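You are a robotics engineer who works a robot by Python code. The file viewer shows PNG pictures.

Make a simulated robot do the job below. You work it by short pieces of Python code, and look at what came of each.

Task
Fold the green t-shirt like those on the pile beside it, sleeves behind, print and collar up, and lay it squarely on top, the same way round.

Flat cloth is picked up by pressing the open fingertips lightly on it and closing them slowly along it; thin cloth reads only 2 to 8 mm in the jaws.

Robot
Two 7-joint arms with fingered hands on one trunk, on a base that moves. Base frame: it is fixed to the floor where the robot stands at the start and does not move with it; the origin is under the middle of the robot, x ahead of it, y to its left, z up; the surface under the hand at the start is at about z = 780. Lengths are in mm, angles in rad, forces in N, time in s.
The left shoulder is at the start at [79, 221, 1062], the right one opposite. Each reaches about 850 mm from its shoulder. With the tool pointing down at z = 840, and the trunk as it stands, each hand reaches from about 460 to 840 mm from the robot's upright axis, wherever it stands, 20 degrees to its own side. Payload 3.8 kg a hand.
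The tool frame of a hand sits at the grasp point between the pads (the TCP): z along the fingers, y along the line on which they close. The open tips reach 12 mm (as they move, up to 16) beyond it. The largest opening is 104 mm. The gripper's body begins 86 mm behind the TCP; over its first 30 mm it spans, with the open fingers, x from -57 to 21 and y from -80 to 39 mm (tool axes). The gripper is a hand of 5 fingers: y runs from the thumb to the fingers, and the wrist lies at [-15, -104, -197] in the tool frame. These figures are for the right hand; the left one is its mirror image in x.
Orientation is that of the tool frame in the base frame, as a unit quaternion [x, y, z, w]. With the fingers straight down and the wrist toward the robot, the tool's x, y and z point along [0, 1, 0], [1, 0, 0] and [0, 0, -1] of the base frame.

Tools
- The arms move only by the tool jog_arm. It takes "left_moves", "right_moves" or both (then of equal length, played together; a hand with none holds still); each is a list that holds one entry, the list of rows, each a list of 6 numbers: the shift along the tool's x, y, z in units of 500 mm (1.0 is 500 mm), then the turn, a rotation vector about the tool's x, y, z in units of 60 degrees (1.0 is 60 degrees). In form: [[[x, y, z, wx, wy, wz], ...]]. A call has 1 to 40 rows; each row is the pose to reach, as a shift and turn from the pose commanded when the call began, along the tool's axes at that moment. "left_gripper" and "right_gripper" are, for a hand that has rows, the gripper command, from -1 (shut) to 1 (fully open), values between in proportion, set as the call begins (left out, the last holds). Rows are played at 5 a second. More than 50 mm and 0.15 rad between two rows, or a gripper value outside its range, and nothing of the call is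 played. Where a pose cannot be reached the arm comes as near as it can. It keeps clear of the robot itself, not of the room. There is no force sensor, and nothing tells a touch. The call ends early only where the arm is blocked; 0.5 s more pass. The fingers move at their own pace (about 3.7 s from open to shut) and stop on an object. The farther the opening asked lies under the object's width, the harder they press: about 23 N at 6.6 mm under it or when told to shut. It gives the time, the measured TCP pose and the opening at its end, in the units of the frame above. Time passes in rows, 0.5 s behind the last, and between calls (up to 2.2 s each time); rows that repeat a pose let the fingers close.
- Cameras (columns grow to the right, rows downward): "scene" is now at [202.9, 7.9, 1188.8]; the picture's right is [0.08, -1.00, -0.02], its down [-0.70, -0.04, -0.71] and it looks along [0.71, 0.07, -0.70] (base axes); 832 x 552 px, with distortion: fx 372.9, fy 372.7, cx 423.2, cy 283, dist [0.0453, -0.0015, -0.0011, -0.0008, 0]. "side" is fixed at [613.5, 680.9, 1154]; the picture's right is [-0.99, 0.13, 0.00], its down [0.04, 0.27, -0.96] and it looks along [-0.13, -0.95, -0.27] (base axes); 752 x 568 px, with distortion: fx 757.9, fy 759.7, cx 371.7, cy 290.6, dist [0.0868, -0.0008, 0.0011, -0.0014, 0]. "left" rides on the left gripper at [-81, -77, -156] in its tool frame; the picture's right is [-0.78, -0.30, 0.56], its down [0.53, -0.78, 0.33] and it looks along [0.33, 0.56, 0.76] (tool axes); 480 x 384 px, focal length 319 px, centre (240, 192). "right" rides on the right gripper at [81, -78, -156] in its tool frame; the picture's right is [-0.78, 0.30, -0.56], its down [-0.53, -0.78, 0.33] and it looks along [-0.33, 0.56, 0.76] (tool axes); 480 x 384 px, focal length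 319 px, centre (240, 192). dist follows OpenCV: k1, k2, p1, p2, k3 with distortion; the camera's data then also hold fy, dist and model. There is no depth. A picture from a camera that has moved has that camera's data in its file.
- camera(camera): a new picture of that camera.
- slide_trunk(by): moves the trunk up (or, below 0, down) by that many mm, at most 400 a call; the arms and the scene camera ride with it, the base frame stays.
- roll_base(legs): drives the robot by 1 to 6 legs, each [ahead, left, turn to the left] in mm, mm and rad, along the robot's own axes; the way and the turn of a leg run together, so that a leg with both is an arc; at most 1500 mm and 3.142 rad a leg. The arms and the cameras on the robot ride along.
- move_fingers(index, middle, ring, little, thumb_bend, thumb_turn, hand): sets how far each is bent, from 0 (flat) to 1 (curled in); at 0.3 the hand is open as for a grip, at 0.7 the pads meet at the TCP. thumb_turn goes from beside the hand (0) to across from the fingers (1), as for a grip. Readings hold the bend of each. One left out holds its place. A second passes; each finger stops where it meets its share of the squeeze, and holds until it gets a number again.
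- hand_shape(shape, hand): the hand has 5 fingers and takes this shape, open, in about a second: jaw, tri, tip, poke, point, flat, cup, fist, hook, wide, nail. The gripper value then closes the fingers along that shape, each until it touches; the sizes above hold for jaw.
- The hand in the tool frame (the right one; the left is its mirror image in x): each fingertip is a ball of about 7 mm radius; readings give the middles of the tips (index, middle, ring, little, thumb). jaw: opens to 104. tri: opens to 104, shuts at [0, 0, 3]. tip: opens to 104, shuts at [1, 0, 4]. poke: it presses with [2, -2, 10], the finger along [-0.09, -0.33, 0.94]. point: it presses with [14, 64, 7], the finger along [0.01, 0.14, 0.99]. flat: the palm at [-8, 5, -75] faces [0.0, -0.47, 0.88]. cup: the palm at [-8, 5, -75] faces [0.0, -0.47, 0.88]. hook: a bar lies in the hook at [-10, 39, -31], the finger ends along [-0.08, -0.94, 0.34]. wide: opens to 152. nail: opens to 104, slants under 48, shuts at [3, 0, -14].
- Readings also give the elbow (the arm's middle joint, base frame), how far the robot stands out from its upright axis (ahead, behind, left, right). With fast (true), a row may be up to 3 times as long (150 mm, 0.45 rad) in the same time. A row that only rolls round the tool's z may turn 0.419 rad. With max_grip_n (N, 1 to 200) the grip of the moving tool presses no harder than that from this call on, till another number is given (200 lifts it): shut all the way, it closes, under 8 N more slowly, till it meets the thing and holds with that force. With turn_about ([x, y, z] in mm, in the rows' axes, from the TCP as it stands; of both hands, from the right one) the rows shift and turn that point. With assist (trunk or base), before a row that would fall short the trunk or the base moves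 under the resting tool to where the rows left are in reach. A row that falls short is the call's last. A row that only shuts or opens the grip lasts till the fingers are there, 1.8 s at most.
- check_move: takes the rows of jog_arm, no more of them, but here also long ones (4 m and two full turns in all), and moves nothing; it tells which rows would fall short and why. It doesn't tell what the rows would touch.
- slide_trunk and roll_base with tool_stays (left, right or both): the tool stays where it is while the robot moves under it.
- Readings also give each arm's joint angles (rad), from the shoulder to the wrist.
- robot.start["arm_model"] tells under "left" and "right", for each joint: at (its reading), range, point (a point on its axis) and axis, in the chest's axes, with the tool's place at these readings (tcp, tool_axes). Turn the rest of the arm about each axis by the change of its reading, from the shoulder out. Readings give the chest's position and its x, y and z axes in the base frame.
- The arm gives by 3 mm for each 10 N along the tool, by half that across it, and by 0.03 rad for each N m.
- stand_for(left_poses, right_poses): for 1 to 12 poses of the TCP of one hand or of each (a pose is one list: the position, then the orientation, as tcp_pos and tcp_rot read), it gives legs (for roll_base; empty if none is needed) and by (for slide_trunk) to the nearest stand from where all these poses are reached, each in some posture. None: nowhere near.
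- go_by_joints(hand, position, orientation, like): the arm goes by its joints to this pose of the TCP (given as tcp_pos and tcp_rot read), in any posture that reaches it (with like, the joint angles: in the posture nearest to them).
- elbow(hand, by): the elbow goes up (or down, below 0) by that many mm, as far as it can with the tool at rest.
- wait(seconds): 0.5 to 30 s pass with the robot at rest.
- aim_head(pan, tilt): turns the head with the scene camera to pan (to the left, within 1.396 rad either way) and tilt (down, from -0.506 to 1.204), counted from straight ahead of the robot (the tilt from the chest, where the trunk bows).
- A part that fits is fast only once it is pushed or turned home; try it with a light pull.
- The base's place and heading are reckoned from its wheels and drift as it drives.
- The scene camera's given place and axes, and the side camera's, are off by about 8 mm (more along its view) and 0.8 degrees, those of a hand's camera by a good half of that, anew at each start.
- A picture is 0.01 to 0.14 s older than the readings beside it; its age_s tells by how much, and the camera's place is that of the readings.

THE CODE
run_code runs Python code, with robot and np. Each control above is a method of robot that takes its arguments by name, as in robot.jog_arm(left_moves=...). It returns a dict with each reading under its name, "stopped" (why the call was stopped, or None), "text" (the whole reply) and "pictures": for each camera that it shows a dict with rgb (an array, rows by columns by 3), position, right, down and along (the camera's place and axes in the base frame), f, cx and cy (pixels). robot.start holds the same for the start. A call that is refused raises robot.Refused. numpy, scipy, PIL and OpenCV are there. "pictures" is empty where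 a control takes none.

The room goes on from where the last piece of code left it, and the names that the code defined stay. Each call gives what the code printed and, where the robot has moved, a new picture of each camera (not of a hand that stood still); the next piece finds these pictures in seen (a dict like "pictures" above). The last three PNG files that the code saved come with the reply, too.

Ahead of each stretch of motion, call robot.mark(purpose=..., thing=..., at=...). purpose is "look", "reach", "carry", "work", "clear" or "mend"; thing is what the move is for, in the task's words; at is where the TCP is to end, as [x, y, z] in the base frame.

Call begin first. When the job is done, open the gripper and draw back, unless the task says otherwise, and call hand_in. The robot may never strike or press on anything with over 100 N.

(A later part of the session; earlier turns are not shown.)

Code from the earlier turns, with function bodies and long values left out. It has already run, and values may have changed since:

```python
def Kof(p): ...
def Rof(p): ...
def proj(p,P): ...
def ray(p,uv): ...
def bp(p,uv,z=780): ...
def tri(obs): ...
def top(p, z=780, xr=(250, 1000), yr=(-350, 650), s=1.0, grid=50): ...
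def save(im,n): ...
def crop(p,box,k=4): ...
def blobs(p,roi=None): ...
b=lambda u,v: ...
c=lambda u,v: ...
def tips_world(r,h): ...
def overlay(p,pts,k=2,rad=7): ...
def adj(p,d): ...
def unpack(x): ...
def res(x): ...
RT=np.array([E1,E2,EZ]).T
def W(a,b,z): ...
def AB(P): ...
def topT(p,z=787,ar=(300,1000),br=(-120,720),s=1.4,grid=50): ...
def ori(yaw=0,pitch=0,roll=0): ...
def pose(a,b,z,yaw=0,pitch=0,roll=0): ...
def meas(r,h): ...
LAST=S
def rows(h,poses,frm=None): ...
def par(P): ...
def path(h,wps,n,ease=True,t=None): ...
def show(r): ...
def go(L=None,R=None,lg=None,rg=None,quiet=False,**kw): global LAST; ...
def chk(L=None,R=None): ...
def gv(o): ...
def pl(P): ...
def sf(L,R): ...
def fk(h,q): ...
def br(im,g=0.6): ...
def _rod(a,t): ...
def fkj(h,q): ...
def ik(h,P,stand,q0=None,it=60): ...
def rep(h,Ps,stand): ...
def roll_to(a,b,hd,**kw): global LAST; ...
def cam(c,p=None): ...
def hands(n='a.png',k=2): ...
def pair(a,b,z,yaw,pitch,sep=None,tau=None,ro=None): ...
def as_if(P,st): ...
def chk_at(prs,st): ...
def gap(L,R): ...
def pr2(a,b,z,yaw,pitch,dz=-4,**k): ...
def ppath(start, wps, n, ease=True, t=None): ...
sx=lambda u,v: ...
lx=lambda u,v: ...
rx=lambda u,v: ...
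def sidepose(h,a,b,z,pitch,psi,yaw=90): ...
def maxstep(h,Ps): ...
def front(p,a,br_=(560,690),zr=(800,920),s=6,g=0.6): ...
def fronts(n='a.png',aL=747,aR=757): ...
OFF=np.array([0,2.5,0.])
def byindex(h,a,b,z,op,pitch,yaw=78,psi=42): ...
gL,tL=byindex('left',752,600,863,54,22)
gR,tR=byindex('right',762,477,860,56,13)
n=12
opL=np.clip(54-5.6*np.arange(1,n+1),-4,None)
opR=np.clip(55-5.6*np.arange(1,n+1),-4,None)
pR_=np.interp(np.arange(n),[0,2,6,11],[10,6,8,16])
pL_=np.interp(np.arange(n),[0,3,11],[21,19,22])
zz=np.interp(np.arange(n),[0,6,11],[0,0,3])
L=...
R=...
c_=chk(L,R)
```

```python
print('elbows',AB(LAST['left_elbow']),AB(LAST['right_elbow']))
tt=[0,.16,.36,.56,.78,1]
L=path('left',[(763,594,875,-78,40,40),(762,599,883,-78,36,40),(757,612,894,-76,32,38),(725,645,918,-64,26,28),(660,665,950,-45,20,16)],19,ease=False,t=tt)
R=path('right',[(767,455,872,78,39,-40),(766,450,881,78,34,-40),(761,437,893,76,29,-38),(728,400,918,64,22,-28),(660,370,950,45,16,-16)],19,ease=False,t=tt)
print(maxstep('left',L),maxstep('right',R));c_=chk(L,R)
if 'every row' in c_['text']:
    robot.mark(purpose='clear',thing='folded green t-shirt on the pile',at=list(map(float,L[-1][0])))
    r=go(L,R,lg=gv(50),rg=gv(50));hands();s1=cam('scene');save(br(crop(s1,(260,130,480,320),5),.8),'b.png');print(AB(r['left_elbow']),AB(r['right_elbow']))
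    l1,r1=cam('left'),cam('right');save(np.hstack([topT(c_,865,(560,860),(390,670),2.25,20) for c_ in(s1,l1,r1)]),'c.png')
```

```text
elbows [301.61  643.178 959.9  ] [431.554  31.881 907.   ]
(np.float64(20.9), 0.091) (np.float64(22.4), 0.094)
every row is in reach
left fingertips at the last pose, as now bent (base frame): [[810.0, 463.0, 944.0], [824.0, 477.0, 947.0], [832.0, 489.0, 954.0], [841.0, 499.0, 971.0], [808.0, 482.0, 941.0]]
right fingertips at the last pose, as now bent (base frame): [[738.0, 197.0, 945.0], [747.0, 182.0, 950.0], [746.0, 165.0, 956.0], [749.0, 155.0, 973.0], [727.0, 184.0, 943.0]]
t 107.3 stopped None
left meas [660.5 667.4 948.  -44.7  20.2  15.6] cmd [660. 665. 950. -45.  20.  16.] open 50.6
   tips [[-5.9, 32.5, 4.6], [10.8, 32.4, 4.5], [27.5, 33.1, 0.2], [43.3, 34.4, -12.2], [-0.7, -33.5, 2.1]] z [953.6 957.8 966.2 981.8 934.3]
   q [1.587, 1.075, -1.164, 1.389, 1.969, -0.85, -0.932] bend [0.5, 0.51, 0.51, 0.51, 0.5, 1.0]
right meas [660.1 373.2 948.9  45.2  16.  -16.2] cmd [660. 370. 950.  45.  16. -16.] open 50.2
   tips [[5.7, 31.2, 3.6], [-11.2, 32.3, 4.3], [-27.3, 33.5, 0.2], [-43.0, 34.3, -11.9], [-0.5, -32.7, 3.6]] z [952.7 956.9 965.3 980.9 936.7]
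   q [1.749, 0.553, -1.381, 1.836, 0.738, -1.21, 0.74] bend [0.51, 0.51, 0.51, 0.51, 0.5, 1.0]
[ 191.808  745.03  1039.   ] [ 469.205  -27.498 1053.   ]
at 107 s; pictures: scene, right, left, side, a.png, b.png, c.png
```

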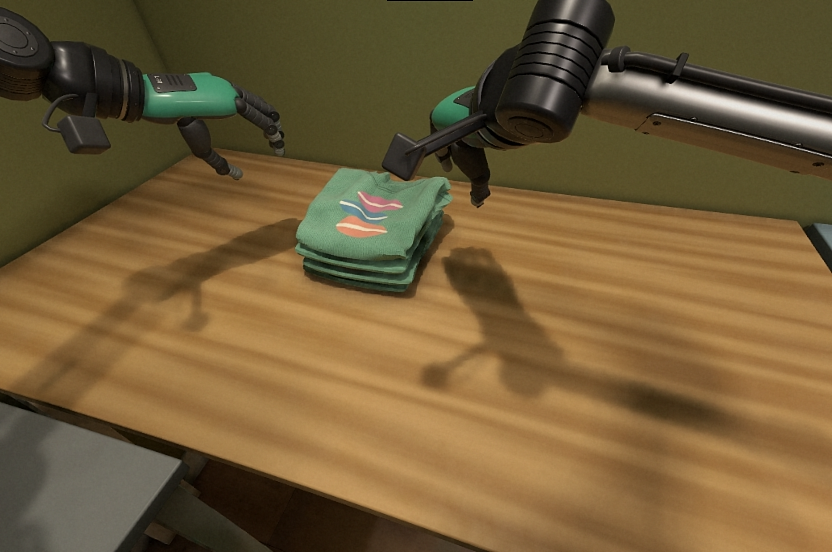

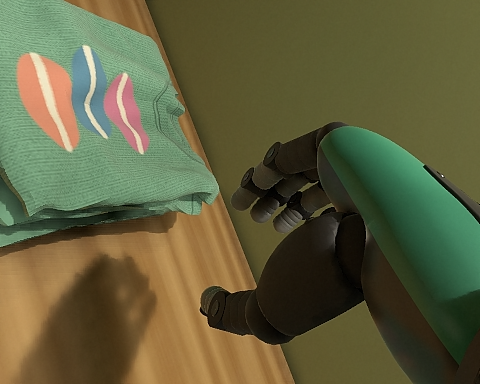

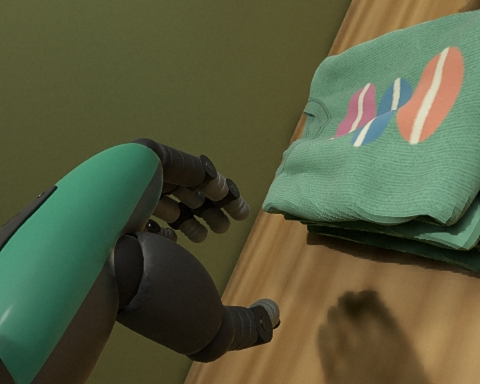

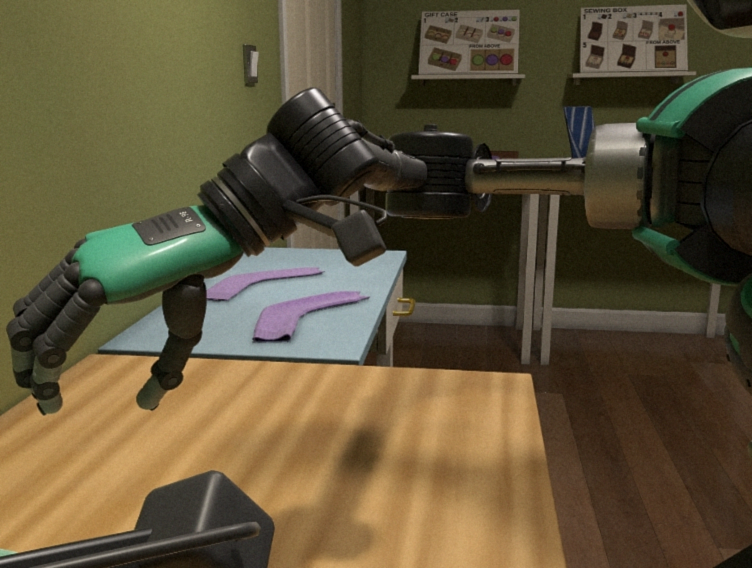

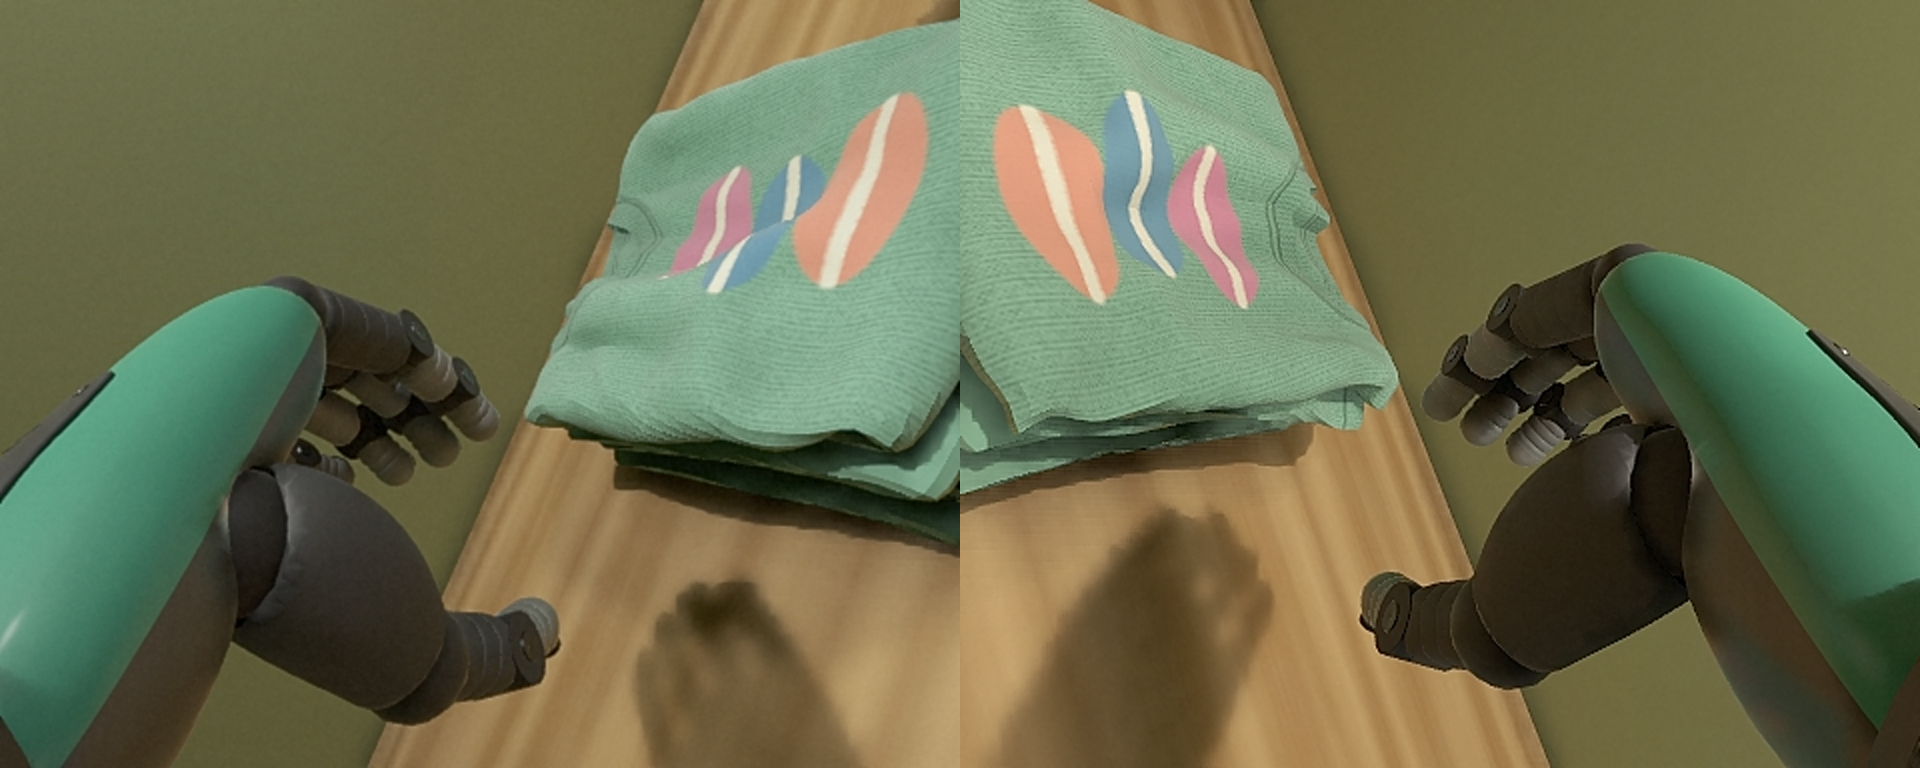

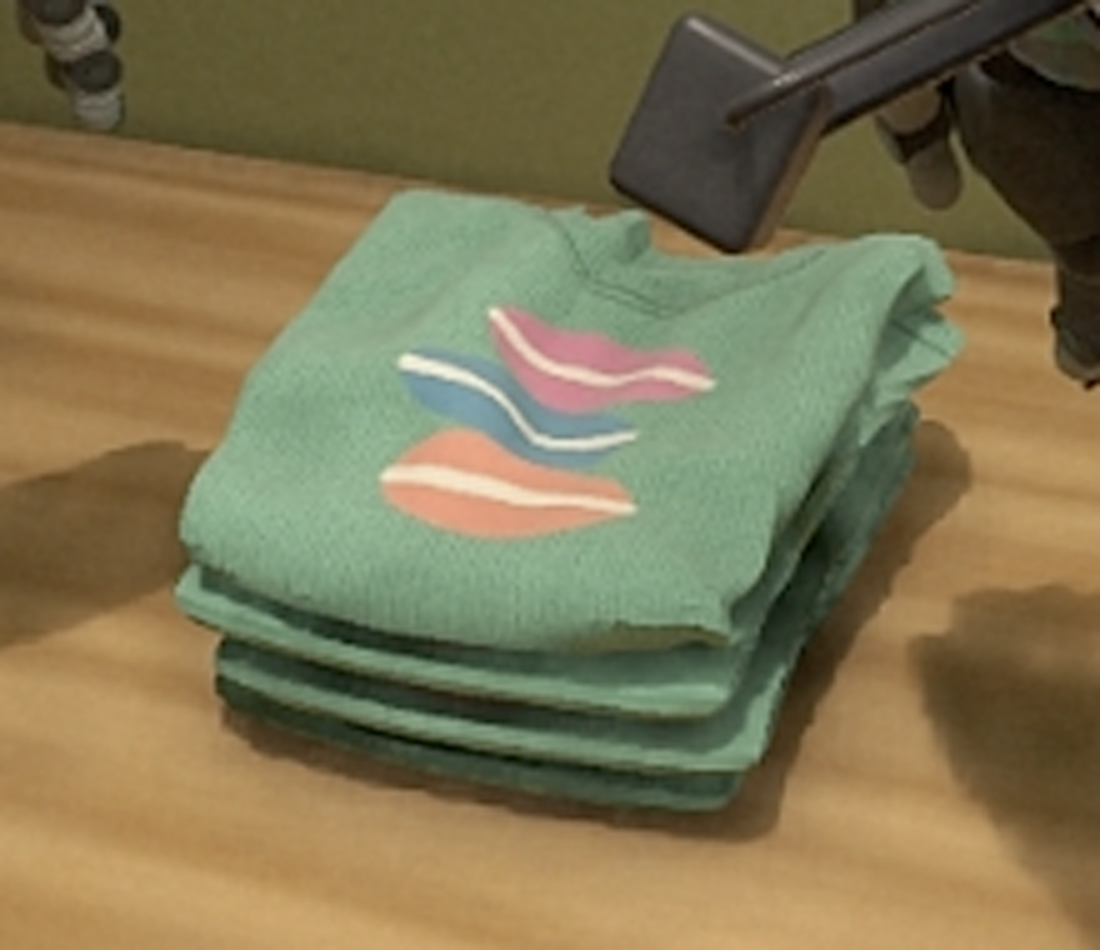

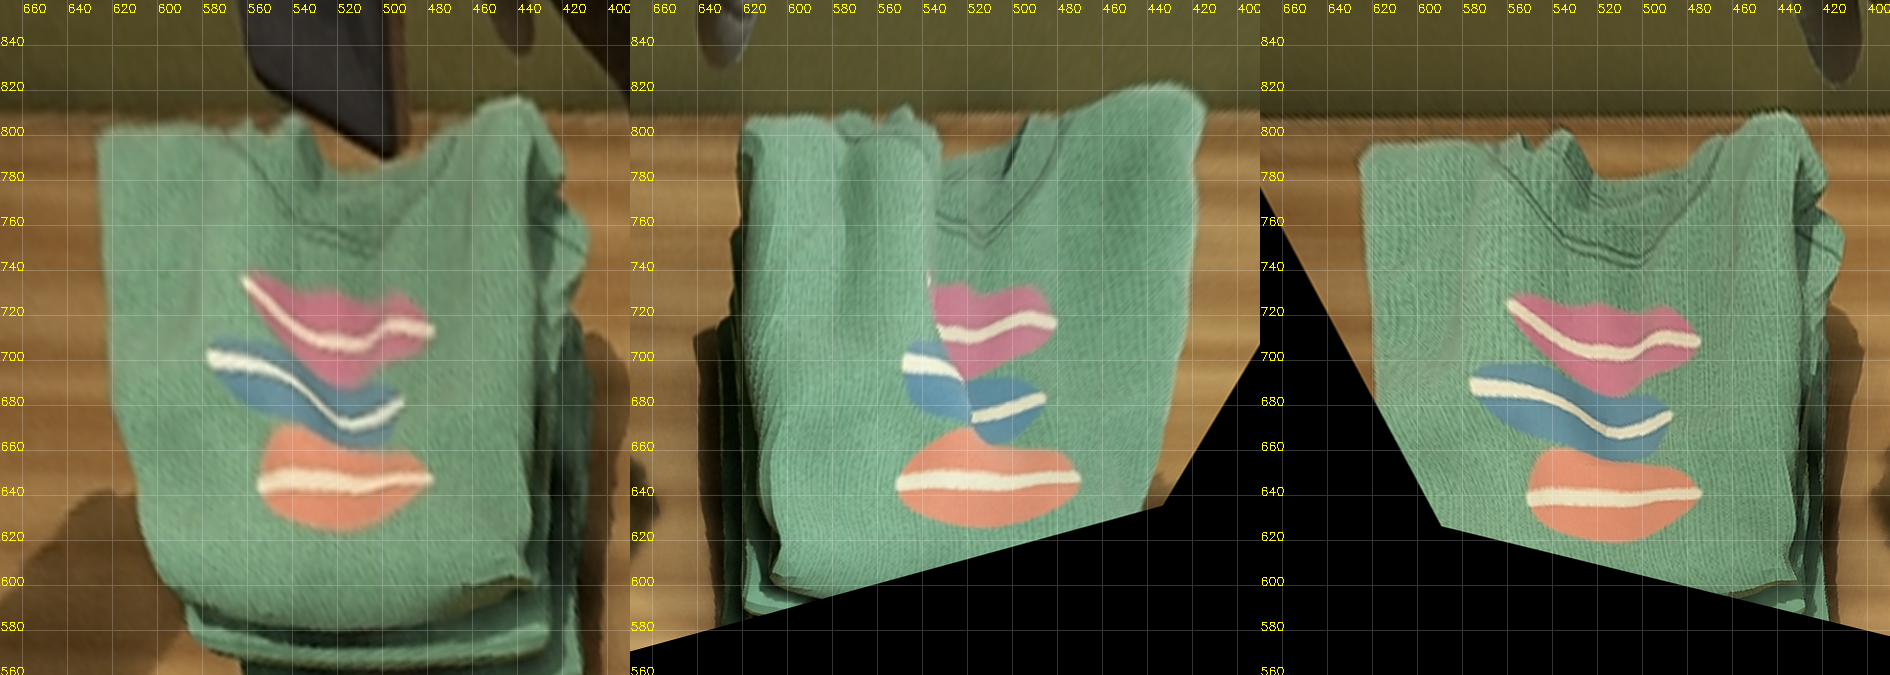

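```python
s1,l1,r1=cam('scene'),cam('left'),cam('right')
pts=dict(pinkL=((493,312),(662,278),(1211,148)),pinkR=((715,384),(738,168),(1243,305)),blueL=((400,360),(711,292),(1131,92)),blueR=((636,435),(799,157),(1173,276)),orL=((382,477),(828,287),(1025,106)),orR=((635,509),(897,95),(1102,302)),
 farL=((400,192),(527,415),None),nearL=((181,535),(893,448),None),nearR=((730,638),None,(1020,432)),hemR=((962,352),None,(1362,428)),shR=((950,295),None,(1382,408)),colLtip=((583,206),None,(1300,162)),colkink=((640,212),None,(1316,187)))
for n,(u,v,w) in pts.items():
    o=[(s1,sx(*u))]+([(l1,lx(*v))] if v else [])+([(r1,rx(*w))] if w else [])
    X,e=tri(o);print(n,AB(X).round(),e)
print('pile near corners',AB(bp(s1,[sx(176,590),sx(728,700)],836)),AB(bp(s1,[sx(728,795)],788)))
save(br(crop(l1,(240,0,480,280),4),.75),'b.png');save(br(crop(r1,(0,0,240,250),4),.75),'c.png')
```

```text
pinkL [714. 549. 878.] [0.6, 2.6, 3.2]
pinkR [717. 479. 861.] [1.2, 1.8, 3.0]
blueL [676. 561. 882.] [0.9, 2.8, 3.5]
blueR [678. 488. 866.] [1.5, 1.2, 2.6]
orL [641. 553. 866.] [0.9, 2.6, 3.2]
orR [642. 474. 868.] [1.4, 1.1, 2.4]
farL [790. 620. 872.] [0.7, 0.7]
nearL [610. 605. 857.] [0.3, 0.3]
nearR [604. 433. 863.] [0.8, 0.8]
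hemR [784. 414. 846.] [1.8, 1.8]
shR [772. 417. 871.] [0.2, 0.2]
colLtip [692. 503. 931.] [1.0, 1.0]
colkink [658. 471. 953.] [0.4, 0.4]
pile near corners [[609.387 612.276 836.   ]
 [607.988 437.703 836.   ]] [[616.617 443.823 788.   ]]
at 107 s; pictures: b.png, c.png
```

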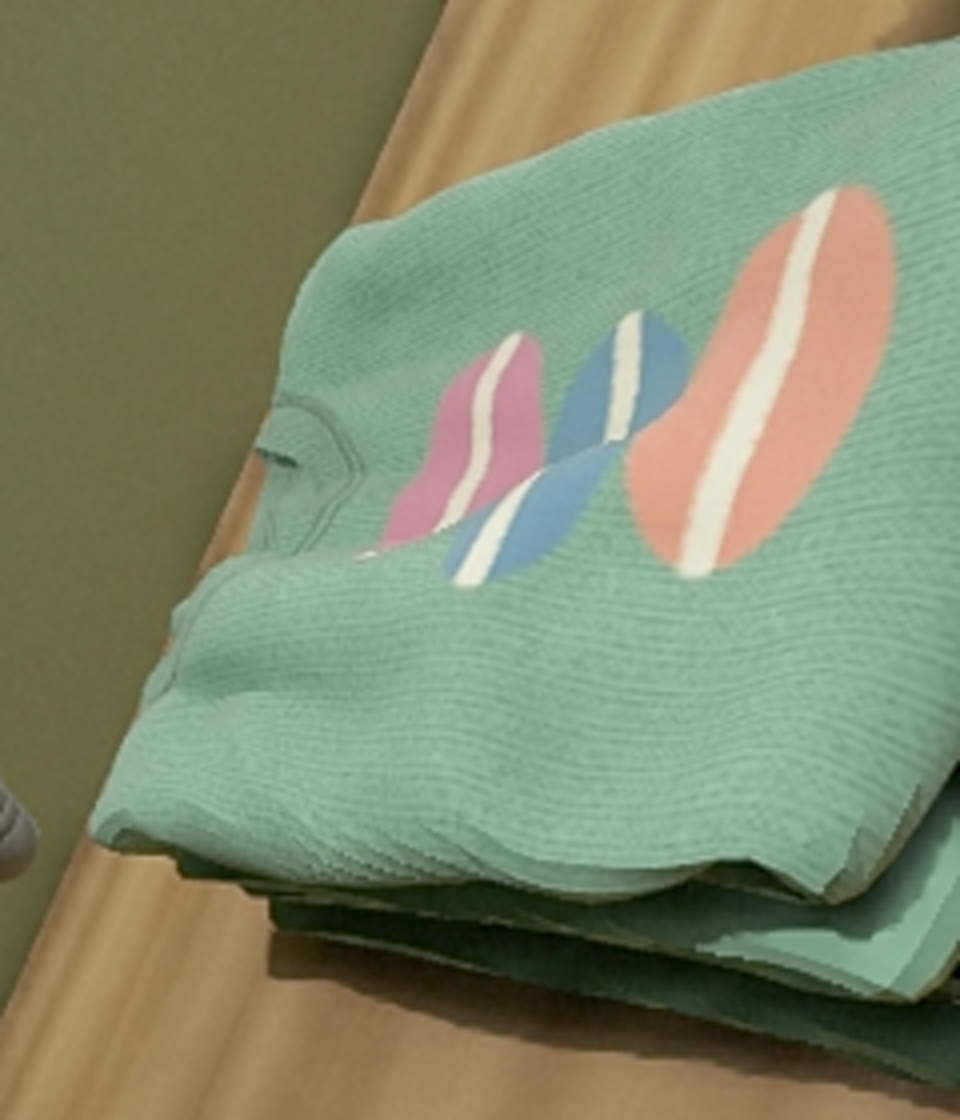

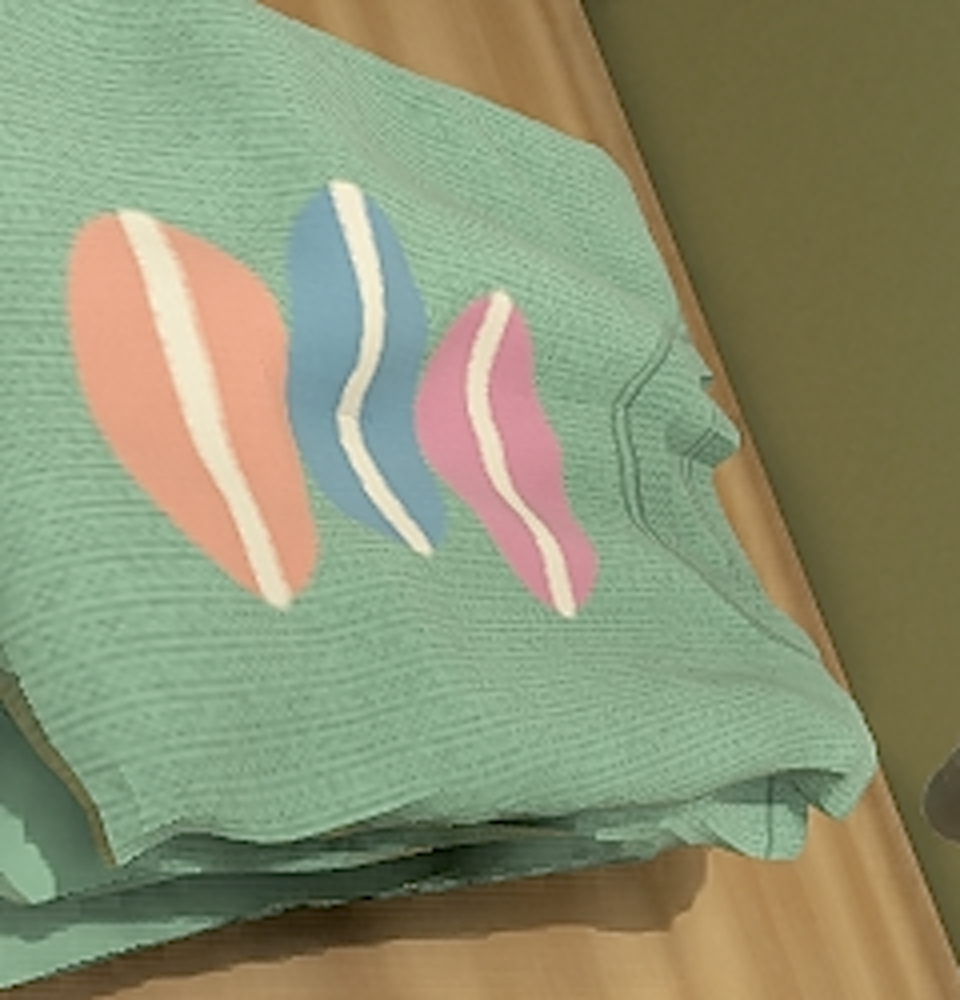

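```python
L=path('left',[(570,675,990,-25,14,4)],10);R=path('right',[(570,300,985,22,10,-4)],10)
c_=chk(L,R)
if 'every row' in c_['text']:
    robot.mark(purpose='clear',thing='folded green t-shirt on the pile',at=list(map(float,L[-1][0])))
    r=go(L,R,lg=1,rg=1);s1,l1,r1=cam('scene'),cam('left'),cam('right')
    save(br(crop(s1,(260,130,480,320),5),.8),'b.png');save(np.hstack([topT(c_,865,(560,860),(390,670),2.25,20) for c_ in(s1,l1,r1)]),'c.png')
```

```text
every row is in reach
left fingertips at the last pose, as now bent (base frame): [[747.0, 482.0, 992.0], [758.0, 495.0, 993.0], [768.0, 508.0, 998.0], [777.0, 520.0, 1011.0], [702.0, 527.0, 977.0]]
right fingertips at the last pose, as now bent (base frame): [[660.0, 155.0, 986.0], [662.0, 138.0, 987.0], [664.0, 122.0, 992.0], [665.0, 109.0, 1005.0], [597.0, 141.0, 976.0]]
t 109.8 stopped None
left meas [569.9 678.  988.4 -25.   14.1   3.7] cmd [570. 675. 990. -25.  14.   4.] open 96.4
   tips [[-6.1, 59.5, 3.5], [11.5, 57.8, 3.9], [28.3, 59.2, 0.2], [41.8, 53.5, -17.8], [-0.7, -59.2, 1.7]] z [ 999.2  999.5 1004.4 1021.3  972.2]
   q [1.689, 1.339, -1.169, 1.721, 1.782, -0.976, -0.325] bend [0.31, 0.3, 0.3, 0.33, 0.34, 0.97]
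right meas [570.1 304.4 984.9  22.   10.   -4.4] cmd [570. 300. 985.  22.  10.  -4.] open 97.2
   tips [[5.4, 58.5, 2.7], [-11.1, 59.2, 4.9], [-27.7, 58.6, -0.5], [-42.8, 57.3, -19.2], [0.0, -58.7, 0.6]] z [ 992.   991.2  997.6 1016.9  974.1]
   q [1.789, 0.674, -1.236, 2.149, 0.922, -1.646, 1.159] bend [0.3, 0.3, 0.3, 0.31, 0.35, 0.97]
at 110 s; pictures: scene, right, left, side, b.png, c.png
```

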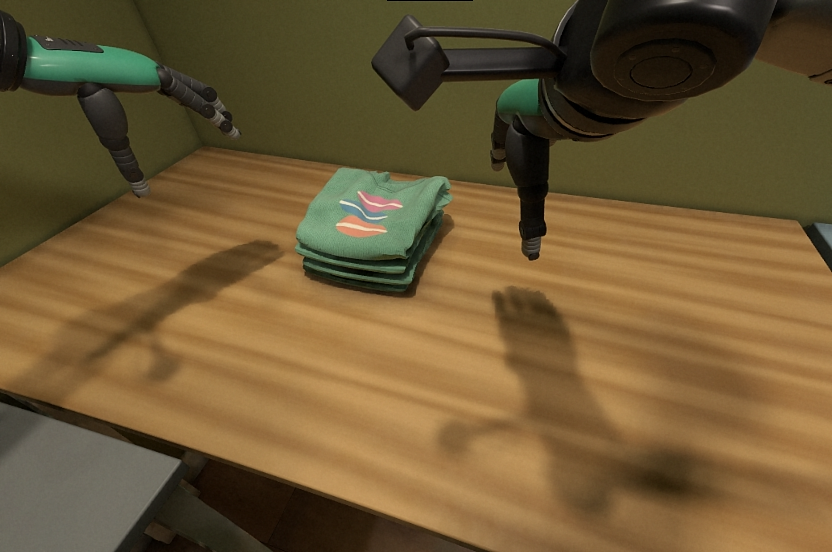

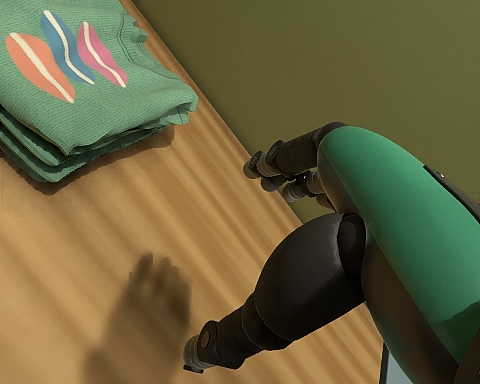

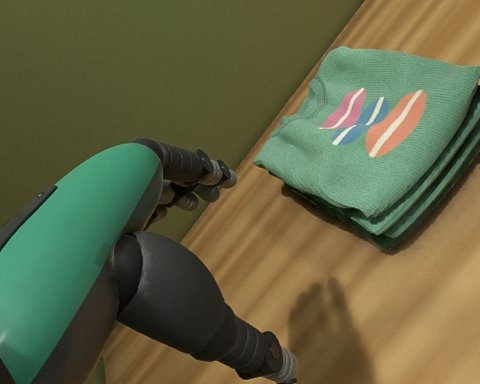

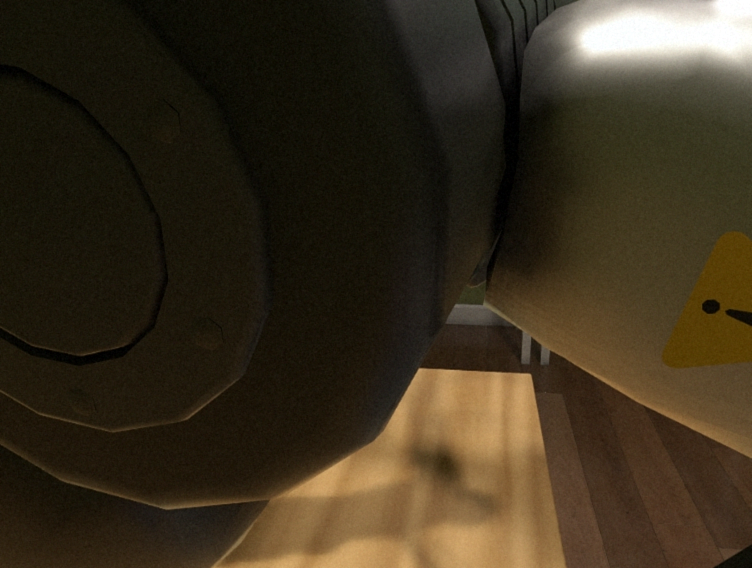

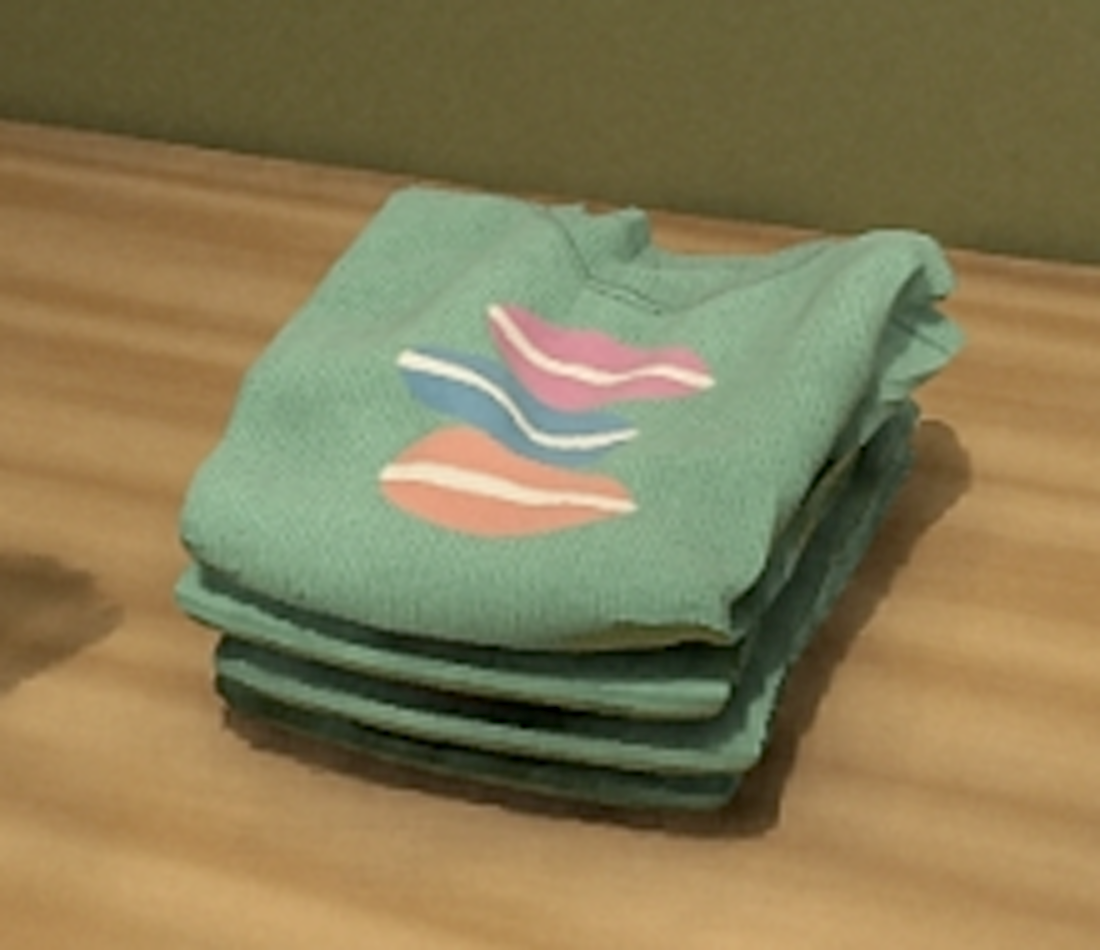

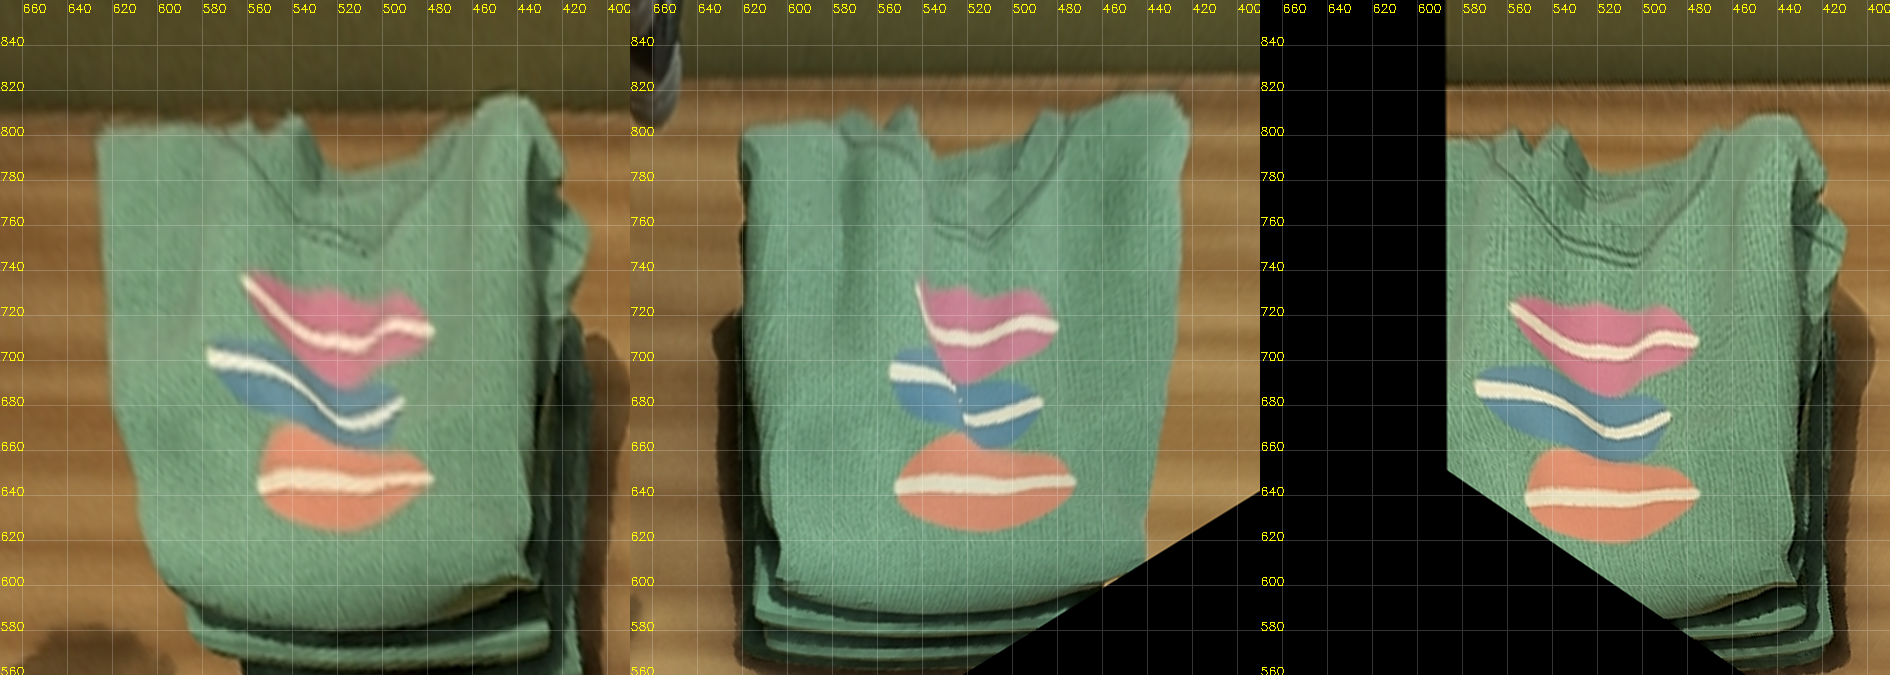

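Request:
hand_in()

```text
Handed in.
```

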